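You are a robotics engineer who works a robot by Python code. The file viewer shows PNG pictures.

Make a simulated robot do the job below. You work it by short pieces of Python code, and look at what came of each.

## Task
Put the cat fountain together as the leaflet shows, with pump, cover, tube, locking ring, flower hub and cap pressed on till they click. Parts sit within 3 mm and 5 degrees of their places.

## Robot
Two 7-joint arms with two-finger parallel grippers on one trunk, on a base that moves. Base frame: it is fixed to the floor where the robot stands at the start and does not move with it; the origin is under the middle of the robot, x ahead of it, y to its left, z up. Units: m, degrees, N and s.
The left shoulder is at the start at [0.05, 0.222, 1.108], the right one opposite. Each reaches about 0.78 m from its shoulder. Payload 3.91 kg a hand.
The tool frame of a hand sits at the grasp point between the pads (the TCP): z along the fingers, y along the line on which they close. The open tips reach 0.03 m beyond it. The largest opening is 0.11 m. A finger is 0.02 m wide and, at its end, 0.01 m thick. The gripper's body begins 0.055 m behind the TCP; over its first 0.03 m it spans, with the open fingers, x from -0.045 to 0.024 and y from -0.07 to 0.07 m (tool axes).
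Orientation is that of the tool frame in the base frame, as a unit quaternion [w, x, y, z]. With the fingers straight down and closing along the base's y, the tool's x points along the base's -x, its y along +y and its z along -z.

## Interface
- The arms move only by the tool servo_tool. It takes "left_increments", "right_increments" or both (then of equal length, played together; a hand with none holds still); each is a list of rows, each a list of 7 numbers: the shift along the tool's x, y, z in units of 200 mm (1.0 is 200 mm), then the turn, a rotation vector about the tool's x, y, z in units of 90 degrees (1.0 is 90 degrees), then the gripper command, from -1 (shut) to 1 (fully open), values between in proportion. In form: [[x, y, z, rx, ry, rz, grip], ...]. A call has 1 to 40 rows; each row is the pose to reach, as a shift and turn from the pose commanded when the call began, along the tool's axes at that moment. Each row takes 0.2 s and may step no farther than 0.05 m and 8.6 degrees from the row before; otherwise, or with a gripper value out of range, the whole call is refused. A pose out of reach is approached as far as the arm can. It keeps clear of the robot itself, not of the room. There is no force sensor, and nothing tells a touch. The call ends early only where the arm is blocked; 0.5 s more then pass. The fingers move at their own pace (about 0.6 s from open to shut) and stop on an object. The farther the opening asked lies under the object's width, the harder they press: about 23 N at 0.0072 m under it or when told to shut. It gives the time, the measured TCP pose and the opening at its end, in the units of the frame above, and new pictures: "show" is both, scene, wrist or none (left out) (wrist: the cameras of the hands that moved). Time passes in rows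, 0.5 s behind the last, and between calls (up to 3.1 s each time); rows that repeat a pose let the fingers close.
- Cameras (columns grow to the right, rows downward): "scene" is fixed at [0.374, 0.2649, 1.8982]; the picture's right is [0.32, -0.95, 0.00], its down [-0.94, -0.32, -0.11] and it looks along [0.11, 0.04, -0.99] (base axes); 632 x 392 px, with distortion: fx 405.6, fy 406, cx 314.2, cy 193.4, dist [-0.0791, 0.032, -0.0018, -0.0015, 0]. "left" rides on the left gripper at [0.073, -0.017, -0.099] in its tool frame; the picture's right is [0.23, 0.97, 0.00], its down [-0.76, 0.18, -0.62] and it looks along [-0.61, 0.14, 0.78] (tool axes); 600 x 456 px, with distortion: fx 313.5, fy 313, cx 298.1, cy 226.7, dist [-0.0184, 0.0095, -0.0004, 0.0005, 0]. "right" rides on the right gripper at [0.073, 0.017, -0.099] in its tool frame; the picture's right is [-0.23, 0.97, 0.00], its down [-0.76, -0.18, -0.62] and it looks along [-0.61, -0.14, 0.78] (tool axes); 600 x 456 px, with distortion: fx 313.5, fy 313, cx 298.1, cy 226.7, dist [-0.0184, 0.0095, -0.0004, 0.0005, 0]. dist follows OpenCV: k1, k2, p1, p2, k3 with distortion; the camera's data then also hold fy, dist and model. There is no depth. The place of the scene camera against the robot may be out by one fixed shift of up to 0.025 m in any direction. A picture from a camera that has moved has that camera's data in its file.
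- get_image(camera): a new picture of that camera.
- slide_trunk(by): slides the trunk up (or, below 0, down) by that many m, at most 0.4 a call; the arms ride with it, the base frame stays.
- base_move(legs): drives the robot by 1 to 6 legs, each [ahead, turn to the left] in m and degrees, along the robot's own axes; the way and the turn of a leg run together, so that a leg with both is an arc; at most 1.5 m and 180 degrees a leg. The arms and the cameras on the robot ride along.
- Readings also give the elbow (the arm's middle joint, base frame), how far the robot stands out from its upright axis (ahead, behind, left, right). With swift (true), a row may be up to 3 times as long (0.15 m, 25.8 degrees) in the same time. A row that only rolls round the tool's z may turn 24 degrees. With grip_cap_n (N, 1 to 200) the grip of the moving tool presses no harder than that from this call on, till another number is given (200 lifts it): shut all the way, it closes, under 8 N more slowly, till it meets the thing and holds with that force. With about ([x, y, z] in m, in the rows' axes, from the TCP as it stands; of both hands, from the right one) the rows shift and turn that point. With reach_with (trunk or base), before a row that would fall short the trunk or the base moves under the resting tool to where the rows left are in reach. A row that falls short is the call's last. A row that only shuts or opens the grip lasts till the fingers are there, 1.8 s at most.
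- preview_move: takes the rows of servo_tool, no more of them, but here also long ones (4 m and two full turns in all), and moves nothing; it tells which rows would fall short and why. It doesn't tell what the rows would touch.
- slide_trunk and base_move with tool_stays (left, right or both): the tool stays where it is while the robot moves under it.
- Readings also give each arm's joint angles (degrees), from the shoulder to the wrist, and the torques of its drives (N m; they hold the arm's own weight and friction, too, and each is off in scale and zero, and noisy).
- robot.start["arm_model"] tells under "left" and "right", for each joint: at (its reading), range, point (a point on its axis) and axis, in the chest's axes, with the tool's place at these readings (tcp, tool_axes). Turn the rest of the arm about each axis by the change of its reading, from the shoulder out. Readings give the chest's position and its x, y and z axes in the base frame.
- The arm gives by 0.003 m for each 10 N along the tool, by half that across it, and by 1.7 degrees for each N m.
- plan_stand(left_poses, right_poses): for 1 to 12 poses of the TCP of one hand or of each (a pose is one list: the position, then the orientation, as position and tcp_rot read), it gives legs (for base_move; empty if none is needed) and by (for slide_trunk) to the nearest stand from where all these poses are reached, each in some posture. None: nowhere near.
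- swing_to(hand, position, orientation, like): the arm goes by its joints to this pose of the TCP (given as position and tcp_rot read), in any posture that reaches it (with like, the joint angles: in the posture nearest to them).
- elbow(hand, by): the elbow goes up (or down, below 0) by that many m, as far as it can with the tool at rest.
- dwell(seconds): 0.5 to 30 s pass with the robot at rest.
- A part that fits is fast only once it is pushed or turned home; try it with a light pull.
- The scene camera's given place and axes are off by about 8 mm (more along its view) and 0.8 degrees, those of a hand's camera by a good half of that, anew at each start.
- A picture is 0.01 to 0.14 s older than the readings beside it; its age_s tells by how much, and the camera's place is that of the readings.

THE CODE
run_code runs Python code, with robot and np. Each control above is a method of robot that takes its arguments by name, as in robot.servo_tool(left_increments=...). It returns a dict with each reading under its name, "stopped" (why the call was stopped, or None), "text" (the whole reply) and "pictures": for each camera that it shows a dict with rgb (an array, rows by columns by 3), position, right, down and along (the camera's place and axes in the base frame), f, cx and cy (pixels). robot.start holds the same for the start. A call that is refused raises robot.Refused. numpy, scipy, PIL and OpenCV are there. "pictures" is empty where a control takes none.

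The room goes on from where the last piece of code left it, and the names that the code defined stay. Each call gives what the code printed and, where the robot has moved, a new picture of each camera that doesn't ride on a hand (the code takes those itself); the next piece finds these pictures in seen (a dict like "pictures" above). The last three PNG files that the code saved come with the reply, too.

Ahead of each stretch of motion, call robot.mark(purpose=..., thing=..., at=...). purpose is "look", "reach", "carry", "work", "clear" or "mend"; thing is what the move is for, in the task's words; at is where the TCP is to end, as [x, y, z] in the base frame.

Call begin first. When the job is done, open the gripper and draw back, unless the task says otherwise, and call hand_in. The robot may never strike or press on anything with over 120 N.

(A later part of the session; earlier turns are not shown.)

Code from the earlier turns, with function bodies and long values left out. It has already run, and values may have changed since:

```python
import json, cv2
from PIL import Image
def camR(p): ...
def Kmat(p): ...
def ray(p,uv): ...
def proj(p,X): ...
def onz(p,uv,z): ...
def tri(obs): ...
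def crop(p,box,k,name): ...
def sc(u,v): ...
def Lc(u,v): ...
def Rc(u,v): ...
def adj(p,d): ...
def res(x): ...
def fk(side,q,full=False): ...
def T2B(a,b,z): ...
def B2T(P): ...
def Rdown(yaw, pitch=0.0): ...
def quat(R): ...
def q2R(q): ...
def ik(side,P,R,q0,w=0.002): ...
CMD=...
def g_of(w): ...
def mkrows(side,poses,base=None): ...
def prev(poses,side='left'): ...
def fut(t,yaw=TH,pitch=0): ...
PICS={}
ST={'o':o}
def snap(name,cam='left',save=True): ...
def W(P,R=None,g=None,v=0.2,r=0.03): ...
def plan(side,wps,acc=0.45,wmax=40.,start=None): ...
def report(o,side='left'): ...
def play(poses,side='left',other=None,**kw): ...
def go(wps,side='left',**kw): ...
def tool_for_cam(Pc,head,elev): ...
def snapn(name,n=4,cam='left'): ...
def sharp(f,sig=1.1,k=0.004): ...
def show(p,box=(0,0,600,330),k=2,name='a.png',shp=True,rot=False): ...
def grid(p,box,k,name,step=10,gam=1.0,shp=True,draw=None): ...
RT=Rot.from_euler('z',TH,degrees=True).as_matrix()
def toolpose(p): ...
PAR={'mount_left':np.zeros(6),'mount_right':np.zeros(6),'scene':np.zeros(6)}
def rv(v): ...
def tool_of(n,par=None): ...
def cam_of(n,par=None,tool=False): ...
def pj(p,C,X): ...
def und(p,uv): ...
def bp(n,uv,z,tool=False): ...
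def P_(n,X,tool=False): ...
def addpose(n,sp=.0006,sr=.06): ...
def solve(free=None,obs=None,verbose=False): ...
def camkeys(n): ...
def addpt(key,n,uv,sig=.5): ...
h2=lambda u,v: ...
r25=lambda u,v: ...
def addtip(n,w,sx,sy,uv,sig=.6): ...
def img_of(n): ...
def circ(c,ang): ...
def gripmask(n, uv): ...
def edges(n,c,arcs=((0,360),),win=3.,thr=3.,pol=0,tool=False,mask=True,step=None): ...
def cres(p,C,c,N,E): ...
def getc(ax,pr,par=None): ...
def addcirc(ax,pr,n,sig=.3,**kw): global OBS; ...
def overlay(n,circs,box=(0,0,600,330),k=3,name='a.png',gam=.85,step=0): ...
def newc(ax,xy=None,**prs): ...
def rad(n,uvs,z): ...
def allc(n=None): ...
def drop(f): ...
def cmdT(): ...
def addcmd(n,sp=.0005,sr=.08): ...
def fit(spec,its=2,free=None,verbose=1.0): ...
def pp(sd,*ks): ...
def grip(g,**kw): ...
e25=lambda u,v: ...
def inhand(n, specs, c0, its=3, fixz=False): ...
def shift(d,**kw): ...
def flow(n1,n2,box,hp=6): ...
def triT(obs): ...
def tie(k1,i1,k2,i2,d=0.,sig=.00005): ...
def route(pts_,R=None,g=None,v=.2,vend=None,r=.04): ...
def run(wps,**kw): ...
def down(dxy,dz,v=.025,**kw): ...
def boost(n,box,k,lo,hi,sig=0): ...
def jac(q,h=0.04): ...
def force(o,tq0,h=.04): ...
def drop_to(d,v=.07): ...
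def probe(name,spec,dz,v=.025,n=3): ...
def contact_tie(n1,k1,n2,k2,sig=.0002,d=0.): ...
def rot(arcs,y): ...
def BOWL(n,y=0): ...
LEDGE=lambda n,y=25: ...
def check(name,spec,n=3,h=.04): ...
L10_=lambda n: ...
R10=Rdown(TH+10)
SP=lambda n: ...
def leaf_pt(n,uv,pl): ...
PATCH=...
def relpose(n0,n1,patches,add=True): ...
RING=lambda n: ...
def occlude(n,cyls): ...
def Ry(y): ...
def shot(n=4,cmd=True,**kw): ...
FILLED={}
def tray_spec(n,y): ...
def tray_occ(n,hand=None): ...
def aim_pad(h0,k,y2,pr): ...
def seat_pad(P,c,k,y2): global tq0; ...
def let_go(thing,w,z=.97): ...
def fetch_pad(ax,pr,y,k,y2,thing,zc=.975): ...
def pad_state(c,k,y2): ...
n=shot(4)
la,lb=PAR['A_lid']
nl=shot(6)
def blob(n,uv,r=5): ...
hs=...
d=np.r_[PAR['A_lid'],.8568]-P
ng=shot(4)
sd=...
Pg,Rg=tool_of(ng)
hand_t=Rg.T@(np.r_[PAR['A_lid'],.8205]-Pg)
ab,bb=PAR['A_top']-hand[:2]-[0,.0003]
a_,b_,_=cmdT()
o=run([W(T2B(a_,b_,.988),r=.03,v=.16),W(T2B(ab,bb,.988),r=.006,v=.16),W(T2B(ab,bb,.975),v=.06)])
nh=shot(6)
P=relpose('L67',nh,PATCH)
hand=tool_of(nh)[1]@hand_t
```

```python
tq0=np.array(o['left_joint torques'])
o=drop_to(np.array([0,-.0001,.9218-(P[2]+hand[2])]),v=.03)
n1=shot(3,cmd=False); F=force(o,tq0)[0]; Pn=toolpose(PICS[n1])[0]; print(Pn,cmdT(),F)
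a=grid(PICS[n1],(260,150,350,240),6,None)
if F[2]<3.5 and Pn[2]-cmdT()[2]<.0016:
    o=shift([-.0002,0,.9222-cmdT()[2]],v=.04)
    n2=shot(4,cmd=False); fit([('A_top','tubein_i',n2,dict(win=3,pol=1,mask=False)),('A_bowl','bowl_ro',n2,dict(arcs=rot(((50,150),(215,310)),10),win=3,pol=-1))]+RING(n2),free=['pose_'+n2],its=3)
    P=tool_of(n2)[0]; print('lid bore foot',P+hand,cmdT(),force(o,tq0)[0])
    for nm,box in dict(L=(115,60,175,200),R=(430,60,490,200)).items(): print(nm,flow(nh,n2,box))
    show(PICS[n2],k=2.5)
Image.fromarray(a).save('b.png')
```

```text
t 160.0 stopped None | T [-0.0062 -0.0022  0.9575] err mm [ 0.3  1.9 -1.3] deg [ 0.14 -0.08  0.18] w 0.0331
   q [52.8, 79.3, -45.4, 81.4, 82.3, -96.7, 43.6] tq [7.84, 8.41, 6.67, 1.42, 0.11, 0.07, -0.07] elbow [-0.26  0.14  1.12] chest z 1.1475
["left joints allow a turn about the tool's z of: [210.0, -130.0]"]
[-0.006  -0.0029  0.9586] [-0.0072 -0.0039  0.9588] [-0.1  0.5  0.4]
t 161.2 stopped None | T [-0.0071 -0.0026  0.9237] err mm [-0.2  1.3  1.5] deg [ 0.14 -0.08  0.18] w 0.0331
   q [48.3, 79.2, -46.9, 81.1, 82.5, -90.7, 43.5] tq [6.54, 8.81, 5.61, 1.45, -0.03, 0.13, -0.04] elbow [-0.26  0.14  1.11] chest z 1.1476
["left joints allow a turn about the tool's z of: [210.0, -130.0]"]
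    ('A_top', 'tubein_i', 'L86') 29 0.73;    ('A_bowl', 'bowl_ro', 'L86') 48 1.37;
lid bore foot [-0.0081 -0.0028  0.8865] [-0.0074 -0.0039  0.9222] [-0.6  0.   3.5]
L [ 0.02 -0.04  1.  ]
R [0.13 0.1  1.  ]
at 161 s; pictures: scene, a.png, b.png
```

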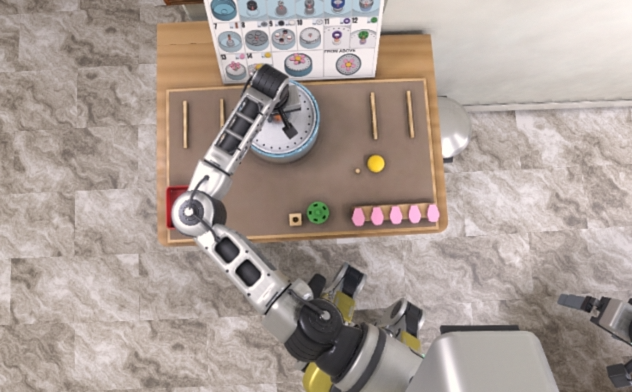

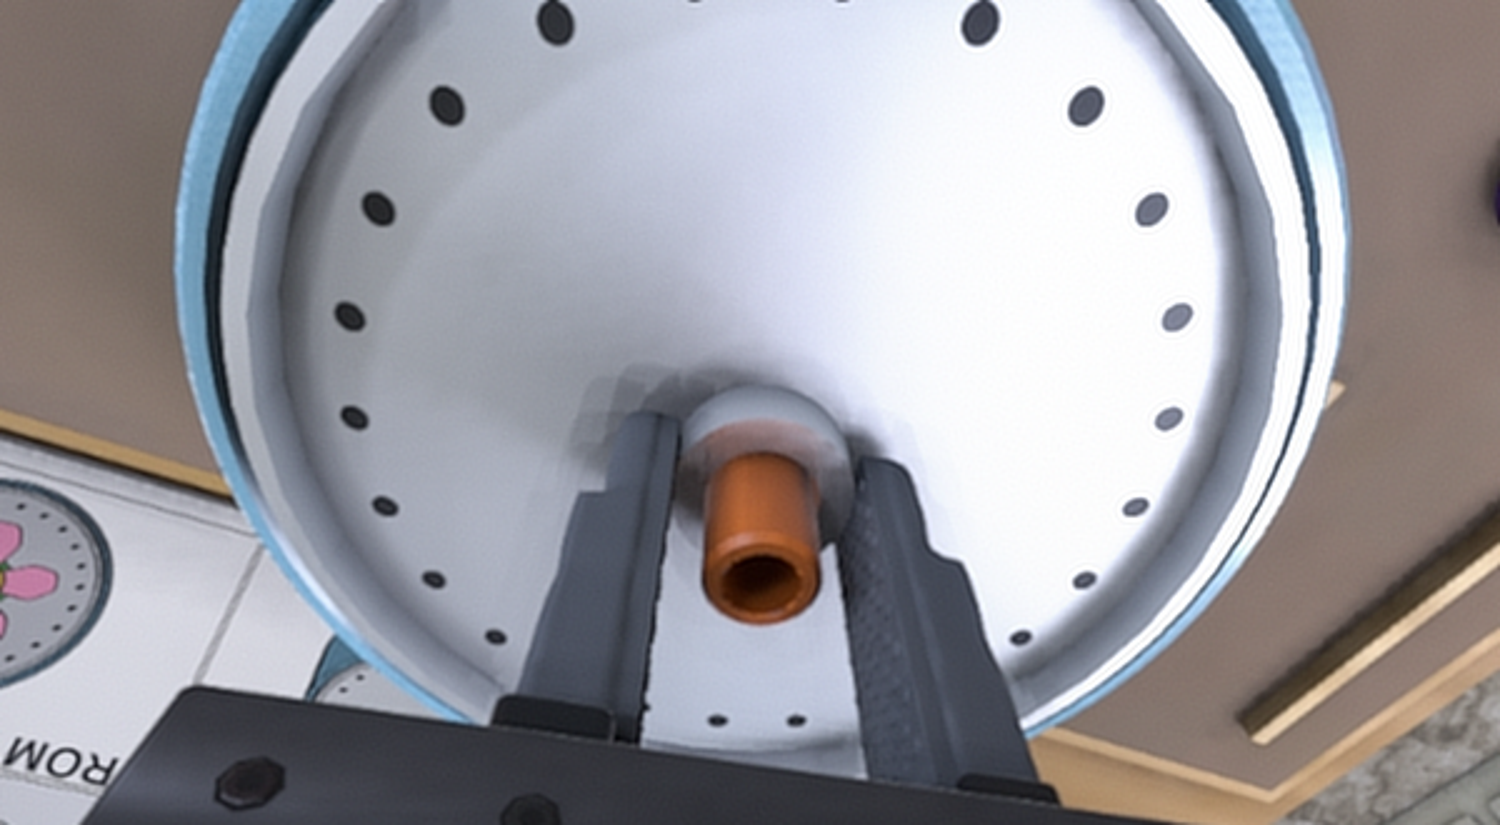

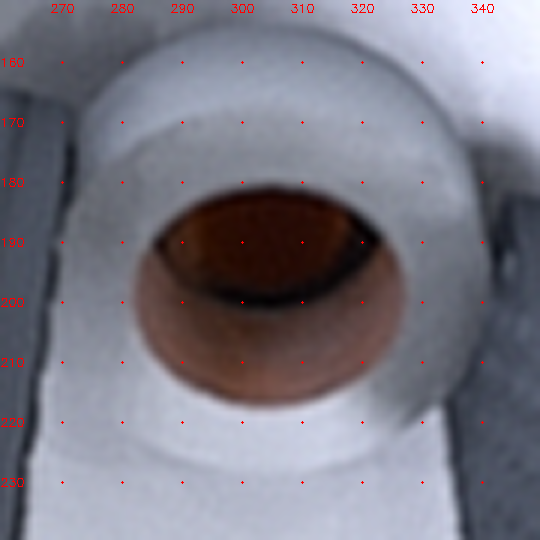

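```python
let_go('lid',.047)
ra,rb=PAR['A_ring']; a_,b_,_=cmdT()
robot.mark(purpose='reach',thing='locking ring',at=list(map(float,T2B(ra,rb,.843))))
o=run([W(T2B(a_,b_,.972),r=.012),W(T2B(ra+.02,rb-.03,.962),g=g_of(.05),r=.04),W(T2B(ra,rb-.0006,.90),r=.03),W(T2B(ra,rb-.0006,.8435),v=.1)])
n0=shot(5)
PAR['ring_b']=np.array([.811,.0185]); tie('ring_b',0,'mat',0,sig=.0002); tie('ring_b',1,'ring_o',1,sig=.0002)
sd=fit([('A_ring','ring_i',n0,dict(pol=1,win=4)),('A_ring','ring_o',n0,dict(arcs=rot(((-70,70),),10),win=4)),('A_ring','ring_b',n0,dict(arcs=rot(((125,235),),10),win=4)),('A_bowl','bowl_ro',n0,dict(arcs=((40,110),),win=4,pol=-1))],its=3)
pp(sd,'A_ring','ring_i','ring_o','ring_b','mat'); print(tool_of(n0)[0],cmdT())
overlay(n0,[getc('A_ring',k) for k in ('ring_i','ring_o','ring_b')],box=(220,130,390,260),k=7);
```

```text
t 161.8 stopped None | T [-0.0066 -0.002   0.9215] err mm [ 0.1  2.  -0.7] deg [ 0.14 -0.08  0.18] w 0.0471
   q [48.2, 79.2, -47.0, 81.1, 82.5, -90.6, 43.5] tq [7.15, 8.26, 6.34, 1.24, 0.06, 0.07, -0.07] elbow [-0.26  0.14  1.11] chest z 1.1475
["left joints allow a turn about the tool's z of: [210.0, -130.0]"]
t 165.0 stopped None | T [-0.1224  0.1713  0.8437] err mm [-1.2  1.5  0.2] deg [ 0.14 -0.08  0.18] w 0.05
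   q [46.0, 108.6, -85.3, 91.3, 104.9, -52.9, 22.9] tq [1.17, 9.21, 5.17, -0.64, -0.07, 0.08, -0.05] elbow [-0.35  0.21  1.2 ] chest z 1.1486
["left joints allow a turn about the tool's z of: [190.0, -150.0]"]
    ('A_ring', 'ring_i', 'L87') 52 0.7;    ('A_ring', 'ring_o', 'L87') 36 0.37;    ('A_ring', 'ring_b', 'L87') 25 2.92;
A_ring [-121.9  169.8] [0.2 0.2]
ring_i [819.   10.5] [0.4 0. ]
ring_o [820.2  18.5] [0.4 0.1]
ring_b [810.3  18.9] [0.5 0.1]
mat [810.5   0. ] [0.4 1. ]
[-0.1219  0.1711  0.8435] [-0.1219  0.1694  0.8435]
at 165 s; pictures: scene, a.png
```

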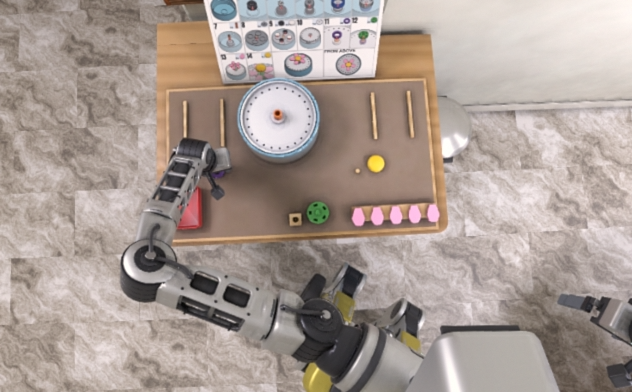

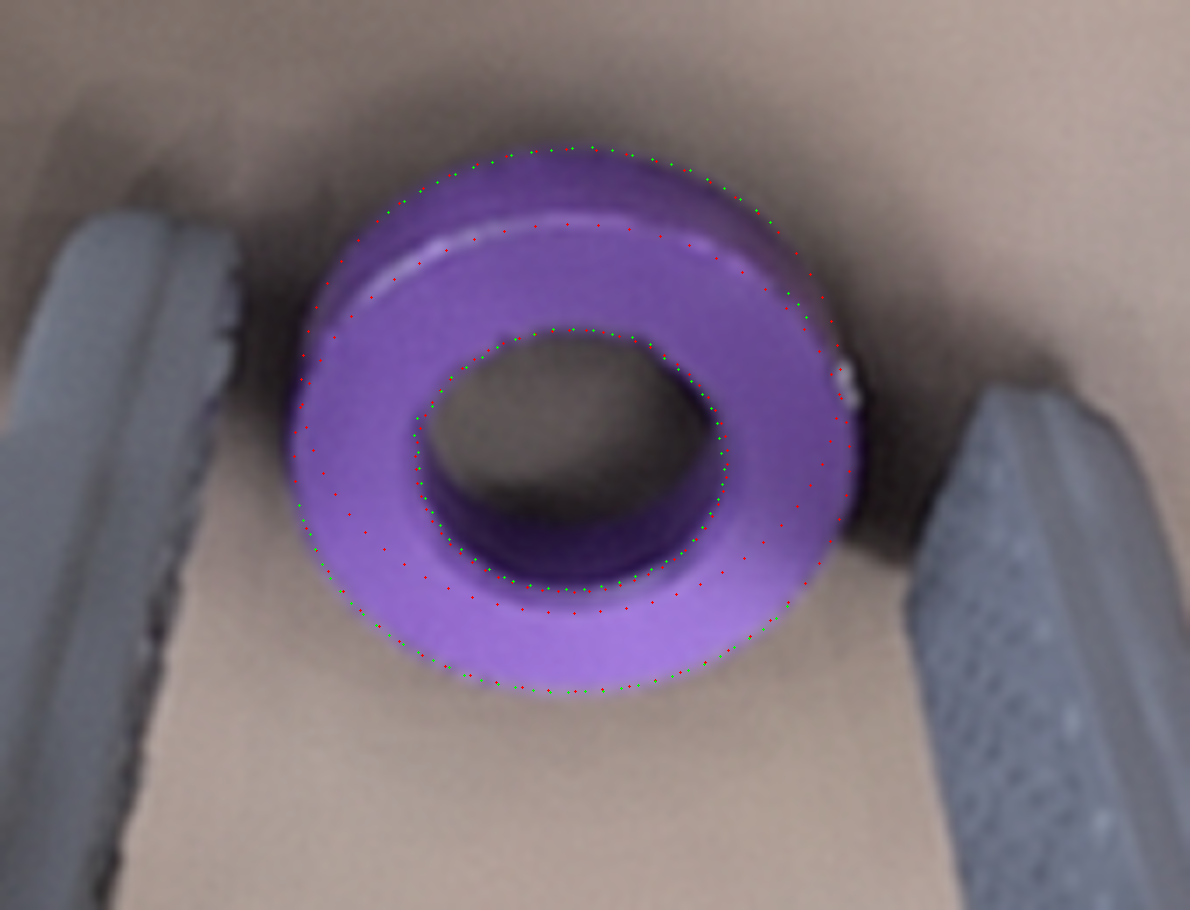

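```python
drop(lambda l:l==('c','A_ring','ring_b',n0)); solve()
C_=CMD['left'][0]+RT@[0,-.0011,-.0012]
o=play([(C_,R10,g_of(.044)),(C_,R10,-1.),(C_,R10,-1.)])
assert .032<o['left_width']<.039
ng=shot(3); fit([('A_bowl','bowl_ro',ng,dict(arcs=((40,110),),win=4,pol=-1))],free=['pose_'+ng]); Pg=tool_of(ng)[0]; h0=PAR['mat'][0]-Pg[2]; print(Pg,h0)
ab,bb=PAR['A_top']-[0,.0006]; a_,b_,_=cmdT()
robot.mark(purpose='carry',thing='locking ring',at=list(map(float,T2B(ab,bb,.9018-h0))))
o=run([W(T2B(a_,b_,.975),r=.05),W(T2B(ab,bb,.992),r=.008),W(T2B(ab,bb,.980),v=.08)])
nh=shot(6)
newc('A_lidin',PAR['A_top'],lidin_r=(.8865+PAR['lid_r'][0]-.8205,.0939),lidin_ho=(.9018,.017)); tie('lidin_r',1,'lid_r',1); tie('lidin_ho',1,'lid_ho',1)
def LID(n,y): return [('A_bowl','bowl_ro',n,dict(arcs=rot(((50,150),(215,310)),y),win=3,pol=-1)),('A_lidin','lidin_r',n,dict(arcs=rot(((85,150),(215,280)),y),win=2.5,pol=-1))]
sd=fit(LID(nh,10)+LID('L86',10)[1:]+[('A_top','tubein_i',nh,dict(arcs=rot(((125,235),),10),win=2,pol=1,mask=False))],its=3)
pp(sd,'A_top','tubein_i','A_lidin','lidin_r','pose_'+nh)
Hr=PAR['ring_i'][0]-PAR['mat'][0]
spR=[(Hr,.0105,dict(win=3)),(Hr+.0012,.0185,dict(arcs=rot(((-55,55),),10),win=3)),(0,.0187,dict(arcs=rot(((125,235),),10),win=3))]
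c=inhand(nh,spR,[0,0,h0]); c2=inhand(nh,spR,[0,0,h0],fixz=True); P=tool_of(nh)[0]; print(P+c,P+c2,PAR['A_top'])
overlay(nh,[getc('A_top','tubein_i'),getc('A_lidin','lidin_ho')]+[np.r_[P+c+[0,0,h],r_] for h,r_,_ in spR],box=(230,100,380,240),k=7);
```

```text
t 165.9 stopped None | T [-0.1231  0.1695  0.8427] err mm [-1.6  0.7  0.4] deg [ 0.14 -0.08  0.18] w 0.037
   q [45.9, 108.5, -85.3, 91.4, 104.7, -52.8, 23.2] tq [1.51, 8.98, 4.59, -0.69, 0.05, -0.04, -0.12] elbow [-0.35  0.2   1.2 ] chest z 1.1486
["left joints allow a turn about the tool's z of: [190.0, -150.0]"]

[-0.122   0.1693  0.8421] -0.03134362259357526
t 168.7 stopped None | T [-0.009  -0.0041  0.9796] err mm [-1.  -0.5 -0.4] deg [ 0.14 -0.08  0.18] w 0.037
   q [51.3, 78.4, -39.4, 81.7, 80.7, -101.2, 43.6] tq [7.13, 8.26, 6.11, 1.58, 0.09, 0.1, -0.02] elbow [-0.26  0.14  1.12] chest z 1.1488
["left joints allow a turn about the tool's z of: [210.0, -130.0]"]
    ('A_bowl', 'bowl_ro', 'L89') 48 1.59;    ('A_lidin', 'lidin_r', 'L89') 38 0.38;    ('A_lidin', 'lidin_r', 'L86') 38 0.38;
A_top [-7.9 -3.4] [0.2 0.1]
tubein_i [926.1   6.2] [0.4 0. ]
A_lidin [-8.3 -2.9] [0.2 0.1]
lidin_r [899.7  93.6] [0.4 0.1]
pose_L89 [ 0.5  1.1  0.4 -0.   0.7 -0.7] [0.2 0.1 0.1 0.8 0.8 0.9]
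in hand mm [  0.     0.07 -32.05] rms 1.96 [44, 29, 28]
in hand mm [ -0.37  -0.08 -31.34] rms 1.94 [44, 29, 28]
[-0.0081 -0.0033  0.9474] [-0.0084 -0.0034  0.9481] [-0.0079 -0.0034]
at 169 s; pictures: scene, a.png
```

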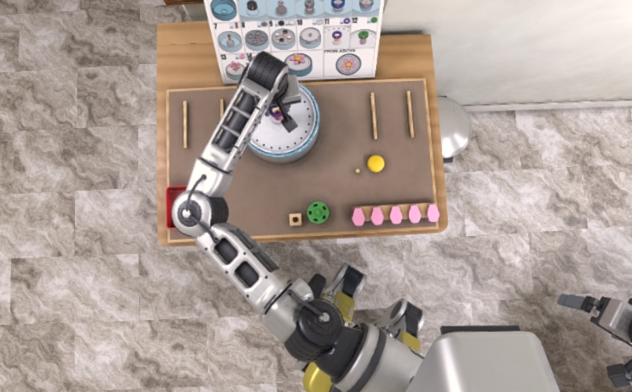

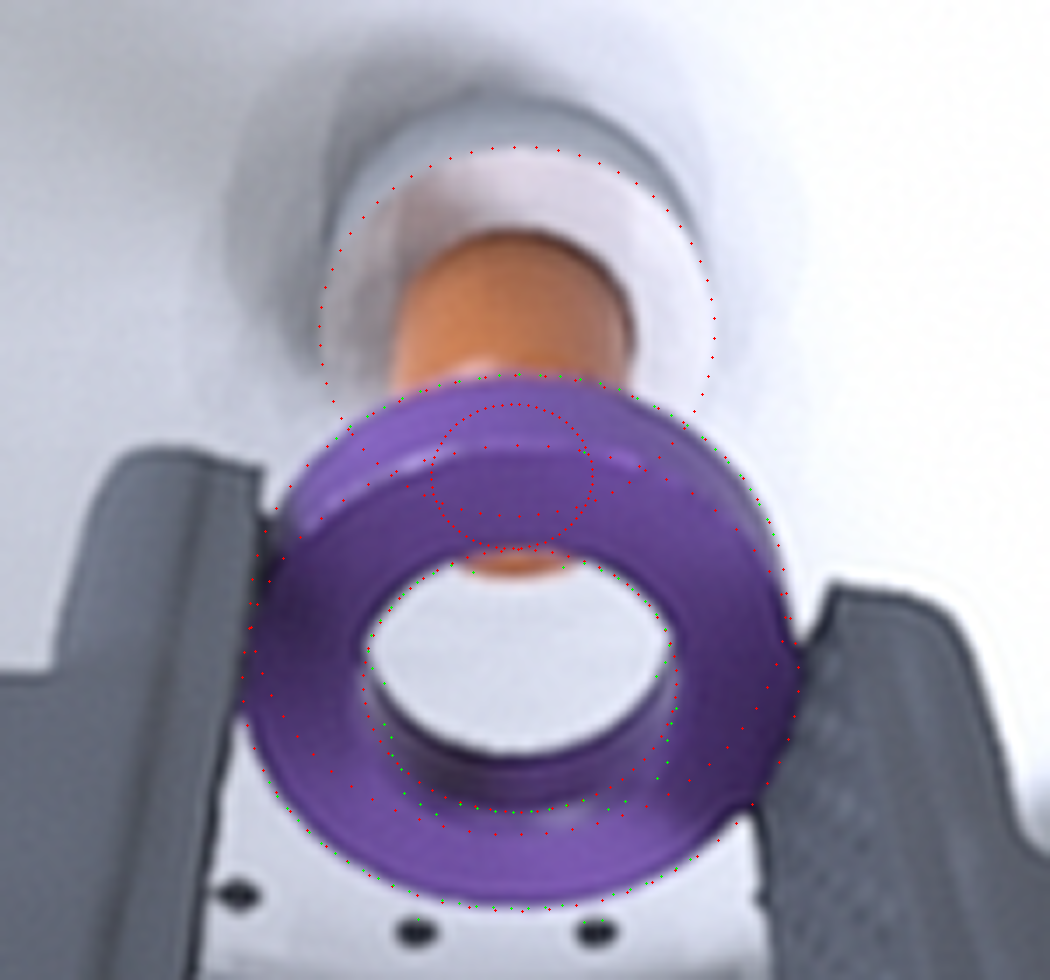

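```python
hand=(c+c2)/2; tq0=np.array(o['left_joint torques'])
o=drop_to(np.r_[PAR['A_top'],.9215]-(P+hand),v=.035)
def state(y,extra=lambda n:[],h=.032,n=3):
    nm=shot(n,cmd=False); fit(LID(nm,y)+extra(nm),free=['pose_'+nm],its=3); P=tool_of(nm)[0]; F=force(ST['o'],tq0,h)[0]
    print(nm,'tool',P,'cmd',cmdT(),'F',F); return nm,P,F
n1,P,F=state(10); print('ring foot',P+hand)
if F[2]<3.5 and P[2]-cmdT()[2]<.001:
    robot.mark(purpose='work',thing='locking ring',at=list(map(float,T2B(*P[:2],.9018-hand[2]))))
    tq0=np.array(o['left_joint torques']); C_=CMD['left'][0]; dz=.9018-(P[2]+hand[2])
    o=go([W(C_+[0,0,dz+.002],v=.04,r=.002),W(C_+[0,0,dz-.0105],v=.025)])
    n2,P,F=state(10); print('ring foot',P+hand,'in-hand',flow(n1,n2,(270,152,335,178)))
    grid(PICS[n2],(230,120,380,260),6,'a.png',step=0)
```

```text
t 169.9 stopped None | T [-0.0085 -0.0033  0.9536] err mm [-1.1  0.4 -0.2] deg [ 0.14 -0.08  0.18] w 0.037
   q [47.7, 78.7, -40.4, 81.8, 81.2, -96.6, 43.7] tq [7.24, 8.22, 6.29, 1.41, 0.0, 0.05, -0.03] elbow [-0.26  0.14  1.11] chest z 1.1488
["left joints allow a turn about the tool's z of: [210.0, -130.0]"]
    ('A_bowl', 'bowl_ro', 'L90') 50 1.28;    ('A_lidin', 'lidin_r', 'L90') 38 0.42;
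L90 tool [-0.008  -0.0035  0.9535] cmd [-0.0076 -0.0041  0.9538] F [-0.1 -0.4 -0.3]
ring foot [-0.0082 -0.0035  0.9218]
t 171.6 stopped None | T [-0.0077 -0.0027  0.9342] err mm [-0.6  1.3 11. ] deg [ 0.12 -0.44  0.29] w 0.037
   q [44.8, 78.7, -41.1, 81.5, 81.2, -92.5, 43.7] tq [1.81, 4.32, 1.34, 0.0, -0.12, 0.35, -0.15] elbow [-0.26  0.14  1.11] chest z 1.15
["left joints allow a turn about the tool's z of: [210.0, -130.0]"]
    ('A_bowl', 'bowl_ro', 'L91') 50 1.63;    ('A_lidin', 'lidin_r', 'L91') 38 0.44;
L91 tool [-0.008  -0.0033  0.9335] cmd [-0.0076 -0.0041  0.9232] F [-1.7  0.1 17.4]
ring foot [-0.0082 -0.0033  0.9018] in-hand [-0.41 -9.6   0.47]
at 172 s; pictures: scene, a.png
```

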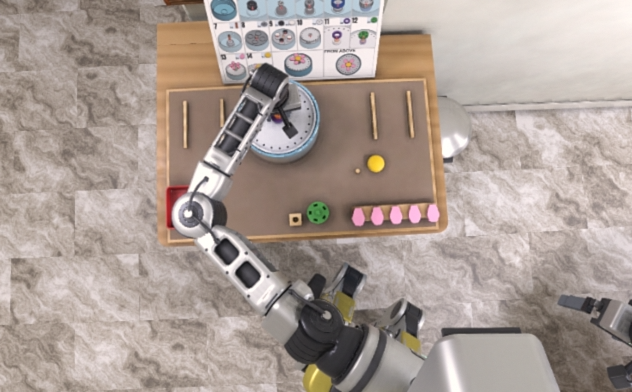

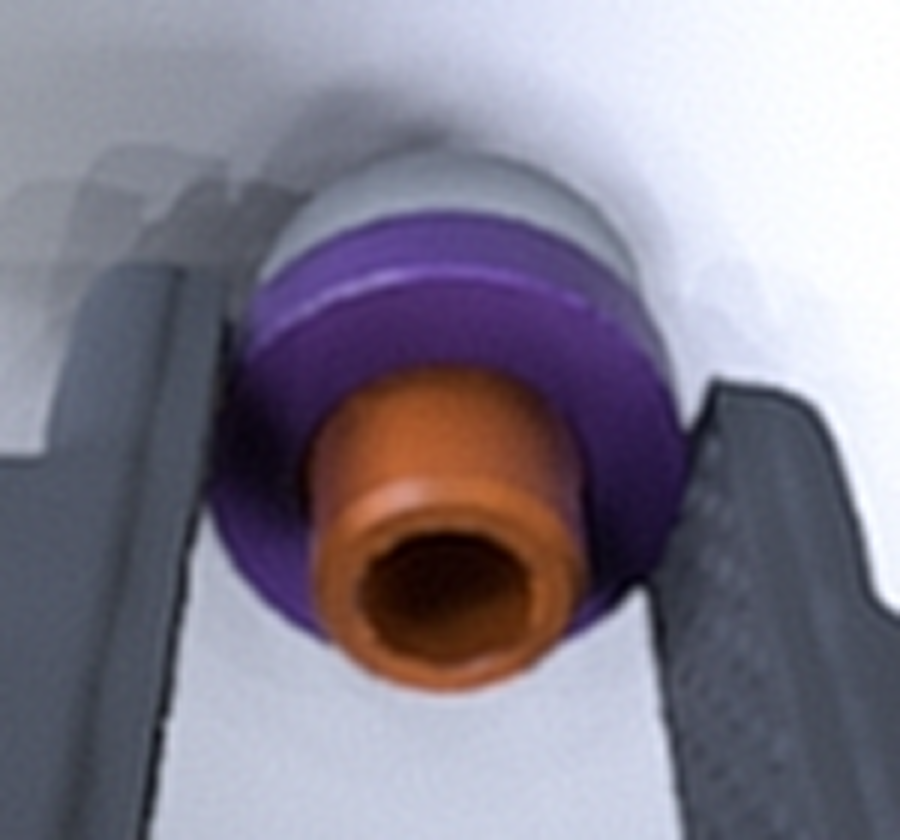

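```python
import inspect
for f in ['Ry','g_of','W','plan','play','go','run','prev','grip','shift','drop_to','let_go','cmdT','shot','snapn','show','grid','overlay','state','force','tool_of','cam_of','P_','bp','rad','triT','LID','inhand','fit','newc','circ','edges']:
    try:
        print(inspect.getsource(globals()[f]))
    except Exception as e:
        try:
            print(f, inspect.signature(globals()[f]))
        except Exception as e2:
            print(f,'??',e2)
print(cmdT(), CMD)
print(sorted(PICS.keys()))
print({k:v for k,v in PAR.items() if not k.startswith(('c','d')) or k.startswith('cap')})
```

```text
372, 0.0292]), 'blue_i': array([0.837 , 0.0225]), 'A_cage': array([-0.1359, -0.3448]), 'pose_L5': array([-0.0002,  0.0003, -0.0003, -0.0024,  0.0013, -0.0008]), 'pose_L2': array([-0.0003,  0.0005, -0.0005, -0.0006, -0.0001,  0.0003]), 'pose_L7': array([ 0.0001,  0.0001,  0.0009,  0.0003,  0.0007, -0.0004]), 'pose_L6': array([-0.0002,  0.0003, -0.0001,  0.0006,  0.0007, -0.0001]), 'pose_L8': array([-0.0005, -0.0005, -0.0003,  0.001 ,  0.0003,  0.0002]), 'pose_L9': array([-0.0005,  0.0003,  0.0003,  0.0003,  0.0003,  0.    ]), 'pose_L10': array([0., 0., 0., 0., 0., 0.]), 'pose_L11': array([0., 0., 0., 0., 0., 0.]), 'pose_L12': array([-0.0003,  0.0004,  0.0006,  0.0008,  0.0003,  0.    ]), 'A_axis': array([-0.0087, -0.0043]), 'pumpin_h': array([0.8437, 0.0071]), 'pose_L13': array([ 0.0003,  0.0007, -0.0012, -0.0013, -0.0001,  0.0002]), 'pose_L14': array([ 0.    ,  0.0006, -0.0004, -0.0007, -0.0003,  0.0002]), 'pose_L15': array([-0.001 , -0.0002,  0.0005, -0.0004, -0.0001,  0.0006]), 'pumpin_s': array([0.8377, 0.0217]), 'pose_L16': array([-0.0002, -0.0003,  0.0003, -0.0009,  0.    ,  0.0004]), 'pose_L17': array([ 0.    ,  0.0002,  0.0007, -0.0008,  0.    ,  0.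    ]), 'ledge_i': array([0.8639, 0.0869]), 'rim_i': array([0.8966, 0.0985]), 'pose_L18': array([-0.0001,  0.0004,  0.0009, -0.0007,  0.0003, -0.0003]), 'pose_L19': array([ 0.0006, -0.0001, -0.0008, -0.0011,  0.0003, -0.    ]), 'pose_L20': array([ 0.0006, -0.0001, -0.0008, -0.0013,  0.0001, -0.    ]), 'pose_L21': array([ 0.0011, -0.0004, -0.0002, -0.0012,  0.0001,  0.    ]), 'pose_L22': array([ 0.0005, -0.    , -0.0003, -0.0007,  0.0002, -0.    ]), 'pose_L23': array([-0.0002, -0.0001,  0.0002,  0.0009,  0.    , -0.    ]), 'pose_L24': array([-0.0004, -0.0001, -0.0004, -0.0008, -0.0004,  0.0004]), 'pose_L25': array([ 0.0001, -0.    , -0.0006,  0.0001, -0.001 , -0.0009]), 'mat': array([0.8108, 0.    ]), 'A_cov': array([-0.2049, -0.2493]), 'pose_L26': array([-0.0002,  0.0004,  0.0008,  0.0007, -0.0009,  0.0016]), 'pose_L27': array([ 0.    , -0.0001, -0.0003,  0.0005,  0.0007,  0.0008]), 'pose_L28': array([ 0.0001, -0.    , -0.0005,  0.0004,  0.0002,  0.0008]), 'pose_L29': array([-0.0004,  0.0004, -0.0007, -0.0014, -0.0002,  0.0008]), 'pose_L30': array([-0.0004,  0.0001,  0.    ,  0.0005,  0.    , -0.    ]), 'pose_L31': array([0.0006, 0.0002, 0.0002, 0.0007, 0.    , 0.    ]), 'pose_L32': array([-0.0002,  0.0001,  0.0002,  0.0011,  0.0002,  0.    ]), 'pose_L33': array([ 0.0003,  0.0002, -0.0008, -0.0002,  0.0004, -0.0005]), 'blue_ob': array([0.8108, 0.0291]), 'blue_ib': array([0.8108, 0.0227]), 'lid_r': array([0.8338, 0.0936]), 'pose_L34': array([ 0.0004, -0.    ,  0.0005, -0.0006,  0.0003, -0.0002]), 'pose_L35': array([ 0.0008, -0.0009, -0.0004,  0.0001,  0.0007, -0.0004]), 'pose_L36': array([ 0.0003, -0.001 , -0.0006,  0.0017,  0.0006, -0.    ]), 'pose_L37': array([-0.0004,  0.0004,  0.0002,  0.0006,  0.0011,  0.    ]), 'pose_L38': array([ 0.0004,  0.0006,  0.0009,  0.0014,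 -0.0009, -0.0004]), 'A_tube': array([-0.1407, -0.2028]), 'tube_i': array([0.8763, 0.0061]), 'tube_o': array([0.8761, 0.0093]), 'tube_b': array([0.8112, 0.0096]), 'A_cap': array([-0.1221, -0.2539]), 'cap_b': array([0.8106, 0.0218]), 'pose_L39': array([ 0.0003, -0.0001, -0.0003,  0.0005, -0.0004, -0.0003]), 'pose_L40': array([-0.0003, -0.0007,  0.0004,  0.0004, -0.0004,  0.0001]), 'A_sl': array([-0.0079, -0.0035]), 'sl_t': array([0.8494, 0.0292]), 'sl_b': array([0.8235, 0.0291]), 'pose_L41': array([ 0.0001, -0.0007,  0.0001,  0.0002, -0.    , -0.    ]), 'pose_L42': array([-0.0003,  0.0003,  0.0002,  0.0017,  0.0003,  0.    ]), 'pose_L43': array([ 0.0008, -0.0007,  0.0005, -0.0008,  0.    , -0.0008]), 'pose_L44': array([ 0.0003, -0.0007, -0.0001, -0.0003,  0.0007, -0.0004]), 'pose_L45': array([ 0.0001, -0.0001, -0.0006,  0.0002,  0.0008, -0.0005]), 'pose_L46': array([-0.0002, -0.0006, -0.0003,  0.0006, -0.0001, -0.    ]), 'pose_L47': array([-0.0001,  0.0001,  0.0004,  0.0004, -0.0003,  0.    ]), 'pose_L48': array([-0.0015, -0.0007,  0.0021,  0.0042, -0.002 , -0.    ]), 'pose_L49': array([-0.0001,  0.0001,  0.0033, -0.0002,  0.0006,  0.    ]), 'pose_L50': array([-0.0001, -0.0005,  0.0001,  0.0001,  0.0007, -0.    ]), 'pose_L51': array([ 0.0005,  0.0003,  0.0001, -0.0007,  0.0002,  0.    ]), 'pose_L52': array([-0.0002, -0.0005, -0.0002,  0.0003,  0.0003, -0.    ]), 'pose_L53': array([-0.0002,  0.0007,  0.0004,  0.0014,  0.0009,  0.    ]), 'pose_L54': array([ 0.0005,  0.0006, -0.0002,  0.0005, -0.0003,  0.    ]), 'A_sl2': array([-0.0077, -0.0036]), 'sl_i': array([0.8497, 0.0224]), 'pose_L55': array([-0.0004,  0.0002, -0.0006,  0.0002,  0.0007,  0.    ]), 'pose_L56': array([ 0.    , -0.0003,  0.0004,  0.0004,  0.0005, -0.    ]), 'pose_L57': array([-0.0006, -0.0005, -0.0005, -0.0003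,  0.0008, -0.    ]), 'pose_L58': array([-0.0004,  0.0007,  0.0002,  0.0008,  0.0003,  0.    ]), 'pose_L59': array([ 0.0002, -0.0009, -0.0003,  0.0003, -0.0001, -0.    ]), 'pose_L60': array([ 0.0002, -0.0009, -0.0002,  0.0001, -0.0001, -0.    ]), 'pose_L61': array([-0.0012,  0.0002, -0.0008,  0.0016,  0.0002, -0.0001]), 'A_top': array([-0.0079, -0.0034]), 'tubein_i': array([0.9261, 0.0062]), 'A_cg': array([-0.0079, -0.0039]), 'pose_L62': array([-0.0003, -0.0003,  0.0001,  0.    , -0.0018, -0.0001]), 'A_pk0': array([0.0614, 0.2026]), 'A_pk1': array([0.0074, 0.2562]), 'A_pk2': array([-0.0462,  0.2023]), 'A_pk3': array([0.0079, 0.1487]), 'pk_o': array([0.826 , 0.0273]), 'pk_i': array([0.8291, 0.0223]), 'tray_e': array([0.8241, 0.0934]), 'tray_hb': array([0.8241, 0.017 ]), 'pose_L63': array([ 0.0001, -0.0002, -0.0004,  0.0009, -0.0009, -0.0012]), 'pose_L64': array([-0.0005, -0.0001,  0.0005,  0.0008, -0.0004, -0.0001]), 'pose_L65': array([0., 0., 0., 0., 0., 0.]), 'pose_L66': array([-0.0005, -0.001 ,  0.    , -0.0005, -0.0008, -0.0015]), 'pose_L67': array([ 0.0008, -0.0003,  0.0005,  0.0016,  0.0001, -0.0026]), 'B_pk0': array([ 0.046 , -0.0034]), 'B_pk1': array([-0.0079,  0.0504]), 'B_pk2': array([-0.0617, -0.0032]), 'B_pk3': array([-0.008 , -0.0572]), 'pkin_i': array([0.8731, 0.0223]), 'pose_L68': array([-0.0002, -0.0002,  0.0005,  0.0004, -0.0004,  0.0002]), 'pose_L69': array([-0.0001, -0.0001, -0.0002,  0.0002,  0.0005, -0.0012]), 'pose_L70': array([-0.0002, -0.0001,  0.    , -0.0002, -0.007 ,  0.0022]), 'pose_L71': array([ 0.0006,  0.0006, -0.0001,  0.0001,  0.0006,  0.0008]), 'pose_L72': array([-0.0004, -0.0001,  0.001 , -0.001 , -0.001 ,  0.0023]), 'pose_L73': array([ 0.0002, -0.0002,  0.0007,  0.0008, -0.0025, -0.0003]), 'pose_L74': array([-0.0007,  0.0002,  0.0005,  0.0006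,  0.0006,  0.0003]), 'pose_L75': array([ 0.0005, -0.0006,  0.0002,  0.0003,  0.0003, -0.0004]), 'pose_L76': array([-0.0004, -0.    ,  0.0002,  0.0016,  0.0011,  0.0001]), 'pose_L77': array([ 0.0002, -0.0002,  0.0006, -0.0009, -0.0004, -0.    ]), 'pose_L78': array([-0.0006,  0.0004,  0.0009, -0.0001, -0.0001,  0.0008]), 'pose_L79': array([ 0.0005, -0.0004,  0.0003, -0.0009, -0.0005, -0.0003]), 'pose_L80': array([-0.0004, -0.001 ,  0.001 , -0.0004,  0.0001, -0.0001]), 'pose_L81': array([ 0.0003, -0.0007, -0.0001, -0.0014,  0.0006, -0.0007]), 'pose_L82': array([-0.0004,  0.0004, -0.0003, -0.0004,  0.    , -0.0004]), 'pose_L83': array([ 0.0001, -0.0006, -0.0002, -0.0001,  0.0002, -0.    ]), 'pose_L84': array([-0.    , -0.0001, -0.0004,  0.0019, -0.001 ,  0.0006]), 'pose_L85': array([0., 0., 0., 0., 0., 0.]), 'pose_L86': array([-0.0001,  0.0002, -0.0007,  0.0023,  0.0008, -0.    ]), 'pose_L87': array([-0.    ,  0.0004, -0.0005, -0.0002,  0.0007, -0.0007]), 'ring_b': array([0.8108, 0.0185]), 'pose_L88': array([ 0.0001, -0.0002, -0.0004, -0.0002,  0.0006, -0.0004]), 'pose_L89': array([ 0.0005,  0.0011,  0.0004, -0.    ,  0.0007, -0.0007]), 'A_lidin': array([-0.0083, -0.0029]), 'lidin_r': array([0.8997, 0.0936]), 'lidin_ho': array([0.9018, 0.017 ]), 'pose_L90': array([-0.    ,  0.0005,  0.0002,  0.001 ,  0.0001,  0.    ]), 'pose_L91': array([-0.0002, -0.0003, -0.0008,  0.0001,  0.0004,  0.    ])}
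at 172 s; pictures: none, as the robot has not moved
```

```python
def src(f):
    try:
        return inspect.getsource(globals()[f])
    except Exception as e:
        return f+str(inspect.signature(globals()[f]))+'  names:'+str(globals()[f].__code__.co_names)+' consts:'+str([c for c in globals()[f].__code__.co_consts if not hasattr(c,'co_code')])
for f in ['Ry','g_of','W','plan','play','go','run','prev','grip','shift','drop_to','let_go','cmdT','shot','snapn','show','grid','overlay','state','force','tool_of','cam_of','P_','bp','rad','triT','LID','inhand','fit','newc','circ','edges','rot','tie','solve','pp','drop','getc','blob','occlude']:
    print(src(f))
print(cmdT(), CMD)
```

```text
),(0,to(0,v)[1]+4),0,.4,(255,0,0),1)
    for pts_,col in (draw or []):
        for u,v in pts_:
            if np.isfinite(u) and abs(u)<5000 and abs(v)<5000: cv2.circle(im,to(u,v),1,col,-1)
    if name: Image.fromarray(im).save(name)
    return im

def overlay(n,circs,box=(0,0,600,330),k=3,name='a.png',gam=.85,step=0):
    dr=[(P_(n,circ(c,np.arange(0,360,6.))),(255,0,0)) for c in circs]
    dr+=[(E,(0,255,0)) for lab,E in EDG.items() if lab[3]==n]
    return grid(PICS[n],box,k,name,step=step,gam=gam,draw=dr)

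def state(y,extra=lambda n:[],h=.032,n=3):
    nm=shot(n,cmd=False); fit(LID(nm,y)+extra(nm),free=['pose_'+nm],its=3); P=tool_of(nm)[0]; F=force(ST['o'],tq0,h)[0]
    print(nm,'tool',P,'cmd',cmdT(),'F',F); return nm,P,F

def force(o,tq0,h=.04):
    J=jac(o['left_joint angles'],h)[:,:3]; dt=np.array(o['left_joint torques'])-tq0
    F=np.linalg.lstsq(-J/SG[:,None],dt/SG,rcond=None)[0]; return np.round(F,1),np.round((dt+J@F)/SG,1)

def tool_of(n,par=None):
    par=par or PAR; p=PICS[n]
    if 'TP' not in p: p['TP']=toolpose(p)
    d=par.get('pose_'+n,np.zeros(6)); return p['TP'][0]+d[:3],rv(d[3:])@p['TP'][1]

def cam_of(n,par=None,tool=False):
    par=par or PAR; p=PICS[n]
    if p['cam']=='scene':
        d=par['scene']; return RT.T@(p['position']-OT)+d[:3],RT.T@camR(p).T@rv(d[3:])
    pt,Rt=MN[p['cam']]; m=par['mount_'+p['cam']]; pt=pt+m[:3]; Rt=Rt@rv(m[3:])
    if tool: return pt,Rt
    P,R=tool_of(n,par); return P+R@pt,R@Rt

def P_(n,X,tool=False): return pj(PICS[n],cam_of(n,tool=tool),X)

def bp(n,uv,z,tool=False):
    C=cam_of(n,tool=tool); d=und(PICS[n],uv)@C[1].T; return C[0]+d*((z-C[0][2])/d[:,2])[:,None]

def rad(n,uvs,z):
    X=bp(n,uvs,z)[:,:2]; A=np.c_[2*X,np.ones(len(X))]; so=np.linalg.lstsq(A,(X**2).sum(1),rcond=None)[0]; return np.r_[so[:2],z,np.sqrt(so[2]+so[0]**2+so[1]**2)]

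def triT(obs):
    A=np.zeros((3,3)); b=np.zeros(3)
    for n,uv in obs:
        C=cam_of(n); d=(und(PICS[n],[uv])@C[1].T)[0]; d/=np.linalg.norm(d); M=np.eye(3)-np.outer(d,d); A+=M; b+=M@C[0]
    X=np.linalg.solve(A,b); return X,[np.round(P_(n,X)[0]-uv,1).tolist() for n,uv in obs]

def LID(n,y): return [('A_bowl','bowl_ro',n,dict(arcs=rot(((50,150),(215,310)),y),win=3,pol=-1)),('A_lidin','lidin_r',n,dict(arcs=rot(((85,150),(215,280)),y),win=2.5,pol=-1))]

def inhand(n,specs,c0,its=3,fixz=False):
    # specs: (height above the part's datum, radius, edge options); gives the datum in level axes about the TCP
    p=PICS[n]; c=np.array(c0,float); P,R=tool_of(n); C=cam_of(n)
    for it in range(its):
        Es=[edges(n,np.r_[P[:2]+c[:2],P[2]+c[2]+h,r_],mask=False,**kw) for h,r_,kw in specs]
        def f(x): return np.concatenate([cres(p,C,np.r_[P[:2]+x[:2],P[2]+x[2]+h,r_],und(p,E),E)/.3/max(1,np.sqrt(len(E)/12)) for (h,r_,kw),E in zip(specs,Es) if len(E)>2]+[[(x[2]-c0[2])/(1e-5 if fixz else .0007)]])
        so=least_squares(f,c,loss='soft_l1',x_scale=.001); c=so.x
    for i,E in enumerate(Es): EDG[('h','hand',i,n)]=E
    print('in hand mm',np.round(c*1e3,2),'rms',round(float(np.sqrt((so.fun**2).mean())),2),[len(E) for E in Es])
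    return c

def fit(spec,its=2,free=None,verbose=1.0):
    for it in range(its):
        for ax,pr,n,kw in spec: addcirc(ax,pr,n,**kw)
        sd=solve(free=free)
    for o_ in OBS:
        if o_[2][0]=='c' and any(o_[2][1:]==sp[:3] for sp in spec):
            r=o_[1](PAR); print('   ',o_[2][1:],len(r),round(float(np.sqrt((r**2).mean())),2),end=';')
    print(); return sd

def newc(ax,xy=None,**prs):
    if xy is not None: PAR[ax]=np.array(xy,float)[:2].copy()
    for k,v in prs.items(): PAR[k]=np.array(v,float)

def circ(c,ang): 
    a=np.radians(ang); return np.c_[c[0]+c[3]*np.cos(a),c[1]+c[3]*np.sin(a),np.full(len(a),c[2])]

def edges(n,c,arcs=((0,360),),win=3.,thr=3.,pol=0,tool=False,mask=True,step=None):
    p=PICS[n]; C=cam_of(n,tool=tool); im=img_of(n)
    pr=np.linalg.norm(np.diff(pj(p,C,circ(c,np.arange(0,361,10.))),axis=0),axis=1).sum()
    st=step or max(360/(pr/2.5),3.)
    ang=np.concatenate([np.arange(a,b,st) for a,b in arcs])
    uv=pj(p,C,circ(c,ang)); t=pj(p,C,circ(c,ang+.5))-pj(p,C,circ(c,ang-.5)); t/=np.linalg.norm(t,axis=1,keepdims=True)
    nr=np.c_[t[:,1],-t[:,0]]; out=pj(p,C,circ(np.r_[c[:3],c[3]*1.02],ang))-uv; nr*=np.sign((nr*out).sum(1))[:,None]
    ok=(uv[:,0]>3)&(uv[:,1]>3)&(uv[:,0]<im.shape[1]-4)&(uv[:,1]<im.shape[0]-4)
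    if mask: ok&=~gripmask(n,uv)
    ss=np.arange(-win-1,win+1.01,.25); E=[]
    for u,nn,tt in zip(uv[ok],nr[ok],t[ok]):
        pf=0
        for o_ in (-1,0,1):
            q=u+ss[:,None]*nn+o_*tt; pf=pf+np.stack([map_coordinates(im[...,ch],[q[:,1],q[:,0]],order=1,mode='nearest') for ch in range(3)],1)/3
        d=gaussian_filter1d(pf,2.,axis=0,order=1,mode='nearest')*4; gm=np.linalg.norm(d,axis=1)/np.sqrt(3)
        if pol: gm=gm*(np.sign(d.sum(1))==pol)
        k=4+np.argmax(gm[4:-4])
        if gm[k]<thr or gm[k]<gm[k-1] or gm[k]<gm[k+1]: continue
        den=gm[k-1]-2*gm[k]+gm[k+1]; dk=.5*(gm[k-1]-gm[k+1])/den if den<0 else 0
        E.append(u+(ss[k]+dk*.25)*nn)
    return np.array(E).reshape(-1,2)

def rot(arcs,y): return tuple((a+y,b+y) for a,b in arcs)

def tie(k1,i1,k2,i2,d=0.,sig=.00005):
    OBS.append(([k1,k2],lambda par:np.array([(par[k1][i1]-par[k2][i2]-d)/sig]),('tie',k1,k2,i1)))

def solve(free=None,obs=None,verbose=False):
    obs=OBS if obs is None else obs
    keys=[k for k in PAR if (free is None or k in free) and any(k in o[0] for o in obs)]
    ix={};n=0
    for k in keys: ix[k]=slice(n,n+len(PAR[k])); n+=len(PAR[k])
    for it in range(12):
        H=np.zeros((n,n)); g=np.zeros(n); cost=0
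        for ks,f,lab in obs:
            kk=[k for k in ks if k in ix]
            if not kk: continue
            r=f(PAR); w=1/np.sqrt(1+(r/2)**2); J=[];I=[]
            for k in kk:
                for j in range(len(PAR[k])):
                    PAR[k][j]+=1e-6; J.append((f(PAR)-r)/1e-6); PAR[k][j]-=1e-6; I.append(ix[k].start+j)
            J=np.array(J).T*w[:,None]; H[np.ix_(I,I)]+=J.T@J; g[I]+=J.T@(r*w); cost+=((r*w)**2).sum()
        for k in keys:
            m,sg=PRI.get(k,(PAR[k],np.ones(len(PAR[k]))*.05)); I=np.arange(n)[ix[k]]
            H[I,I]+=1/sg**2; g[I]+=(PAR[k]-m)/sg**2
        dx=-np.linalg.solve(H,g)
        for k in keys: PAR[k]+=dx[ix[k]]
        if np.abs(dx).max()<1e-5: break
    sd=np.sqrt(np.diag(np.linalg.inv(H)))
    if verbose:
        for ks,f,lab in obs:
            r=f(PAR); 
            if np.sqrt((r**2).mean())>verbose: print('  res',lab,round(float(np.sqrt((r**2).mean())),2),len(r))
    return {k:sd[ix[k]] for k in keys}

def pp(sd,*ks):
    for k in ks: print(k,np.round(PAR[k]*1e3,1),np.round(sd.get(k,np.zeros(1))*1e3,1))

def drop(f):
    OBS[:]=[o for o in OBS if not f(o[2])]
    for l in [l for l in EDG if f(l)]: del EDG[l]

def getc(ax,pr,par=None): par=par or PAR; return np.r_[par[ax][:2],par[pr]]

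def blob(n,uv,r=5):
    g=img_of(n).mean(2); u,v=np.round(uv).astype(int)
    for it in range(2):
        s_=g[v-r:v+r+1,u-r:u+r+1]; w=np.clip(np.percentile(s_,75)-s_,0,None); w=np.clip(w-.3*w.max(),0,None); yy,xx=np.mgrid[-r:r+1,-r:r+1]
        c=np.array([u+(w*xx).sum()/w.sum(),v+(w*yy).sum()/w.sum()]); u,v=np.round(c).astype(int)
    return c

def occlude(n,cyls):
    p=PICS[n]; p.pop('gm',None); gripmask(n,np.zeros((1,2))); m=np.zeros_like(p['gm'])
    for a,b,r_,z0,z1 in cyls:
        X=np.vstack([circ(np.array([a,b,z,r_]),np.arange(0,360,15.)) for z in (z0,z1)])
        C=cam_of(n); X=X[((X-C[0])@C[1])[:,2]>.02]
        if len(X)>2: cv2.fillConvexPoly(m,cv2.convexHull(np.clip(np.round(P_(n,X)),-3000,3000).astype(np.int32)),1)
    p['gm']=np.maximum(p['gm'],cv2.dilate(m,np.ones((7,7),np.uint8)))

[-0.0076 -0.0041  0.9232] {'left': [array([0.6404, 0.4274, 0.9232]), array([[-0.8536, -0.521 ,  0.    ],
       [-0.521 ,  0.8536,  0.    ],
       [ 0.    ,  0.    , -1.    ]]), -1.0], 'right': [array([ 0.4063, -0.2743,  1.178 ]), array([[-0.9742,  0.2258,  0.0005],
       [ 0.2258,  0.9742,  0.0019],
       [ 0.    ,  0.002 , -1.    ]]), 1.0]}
at 172 s; pictures: none, as the robot has not moved
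```

```python
c=cmdT()
robot.mark(purpose='work',thing='locking ring',at=list(map(float,T2B(c[0],c[1],0.9360))))
shift([0,0,0.9360-c[2]],v=.04)
n3,P3,F3=state(10)
print('press',tool_of(n2)[0],'pull',P3, ST['o']['left_opening'] if 'left_opening' in ST['o'] else [k for k in ST['o']])
show(PICS[n3],(0,0,600,456),2,'a.png')
try:
    print(flow(n2,n3,(100,20,250,120)))
except Exception as e: print(e)
```

```text
t 172.3 stopped None | T [-0.0074 -0.0027  0.934 ] err mm [-0.3  1.4 -2. ] deg [ 0.14 -0.08  0.18] w 0.0369
   q [45.1, 78.6, -41.0, 81.5, 81.2, -93.4, 43.6] tq [9.54, 9.89, 8.29, 1.31, -0.06, -0.17, -0.15] elbow [-0.26  0.14  1.11] chest z 1.1485
["left joints allow a turn about the tool's z of: [210.0, -130.0]"]
    ('A_bowl', 'bowl_ro', 'L92') 48 1.31;    ('A_lidin', 'lidin_r', 'L92') 38 0.44;
L92 tool [-0.0077 -0.0033  0.9333] cmd [-0.0076 -0.0041  0.936 ] F [ 0.6 -0.8 -7. ]
press [-0.008  -0.0033  0.9335] pull [-0.0077 -0.0033  0.9333] ['stopped', 'text', 't', 'left_position', 'left_tcp_rot', 'left_width', 'left_joint angles', 'left_joint torques', 'left_elbow', 'right_position', 'right_tcp_rot', 'right_width', 'right_joint angles', 'right_joint torques', 'right_elbow', "left joints allow a turn about the tool's z of", 'trunk travel left (down, up)', 'robot x, y, heading', 'stands out', 'chest position', 'chest axes', 'pictures']
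[-0.52  1.18  0.98]
at 172 s; pictures: scene, a.png
```

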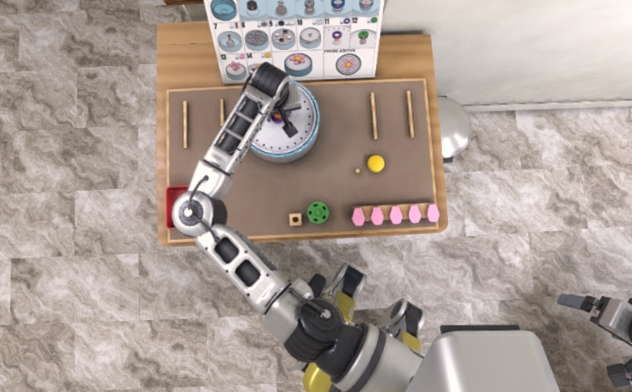

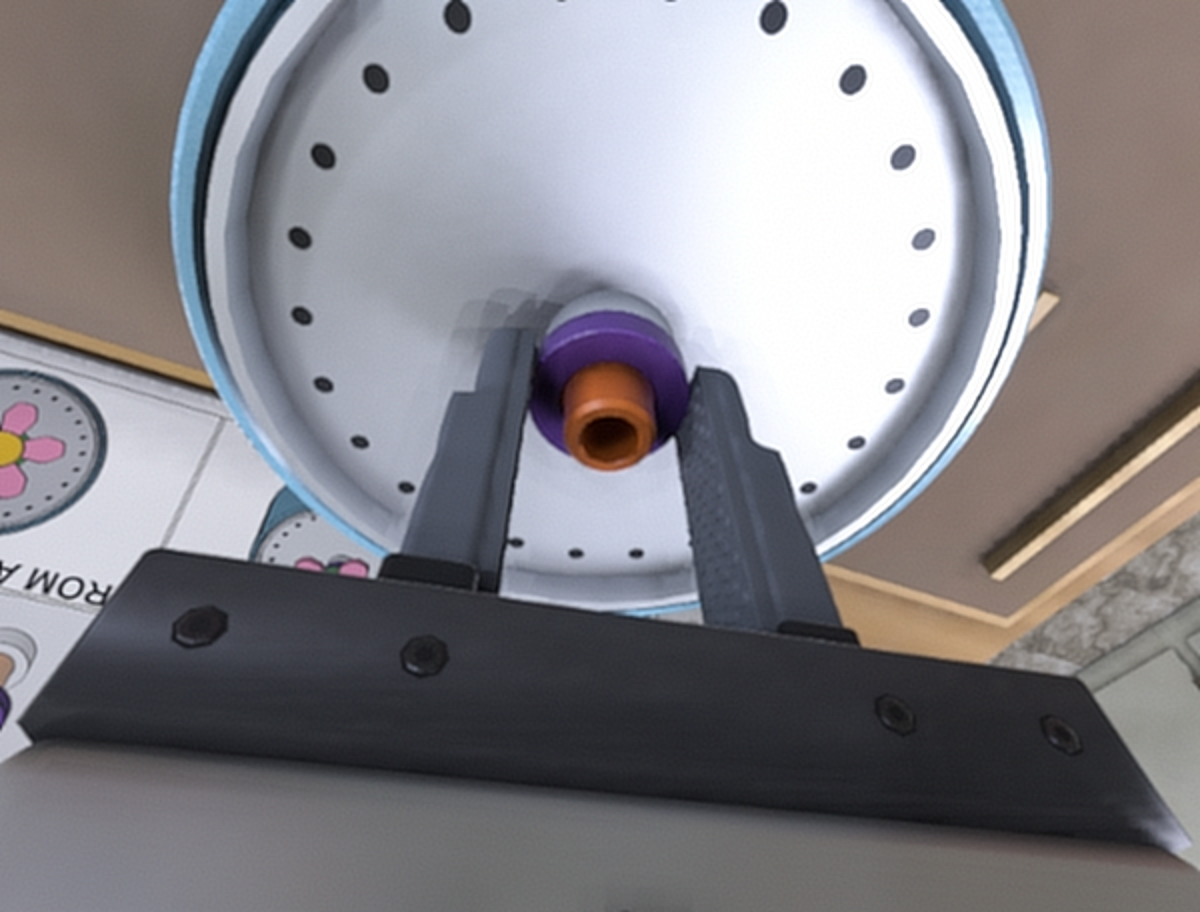

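```python
print({k:np.round(v*1e3,1).tolist() for k,v in PAR.items() if k.startswith(('hub','A_hub','peg','cap'))})
ims=[]
for n in ['L1','L4','L5','L13','L25','L26','R0','R1']:
    try:
        uv=P_(n,np.array([[*PAR['A_hub'],.83]]))[0]; print(n,np.round(uv),np.round(cam_of(n)[0],3))
        u,v=np.round(uv).astype(int)
        if 20<u<580 and 20<v<430:
            x0=int(np.clip(u-60,0,480)); y0=int(np.clip(v-60,0,336))
            im=grid(PICS[n],(x0,y0,x0+120,y0+120),4,None,step=0,gam=.8); cv2.putText(im,n,(5,20),0,.7,(255,0,0),2); ims.append(im)
    except Exception as e: print(n,e)
while len(ims)%3: ims.append(np.zeros_like(ims[0]))
Image.fromarray(np.vstack([np.hstack(ims[i:i+3]) for i in range(0,len(ims),3)])).save('a.png')
show(PICS['L25'],(0,0,600,456),2,'b.png'); show(PICS['R0'],(0,0,600,456),2,'c.png')
```

```text
{'hub': [-246.4, -91.9, 848.1], 'A_hub': [-246.4, -91.8], 'hub_t': [831.7, 28.1], 'cap_b': [810.6, 21.8]}
L1 [243.  59.] [-0.285 -0.018  1.173]
L4 [ 83. 135.] [-0.338  0.008  0.993]
L5 [ 35. 182.] [-0.341  0.007  0.949]
L13 [176. 199.] [-0.34  -0.053  0.956]
L25 [590. 148.] [-0.284 -0.269  0.996]
L26 [675. 198.] [-0.284 -0.269  0.946]
R0 [482.  56.] [-0.427 -0.227  1.231]
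R1 [ 643. -297.] [-0.329 -0.353  1.232]
at 172 s; pictures: a.png, b.png, c.png
```

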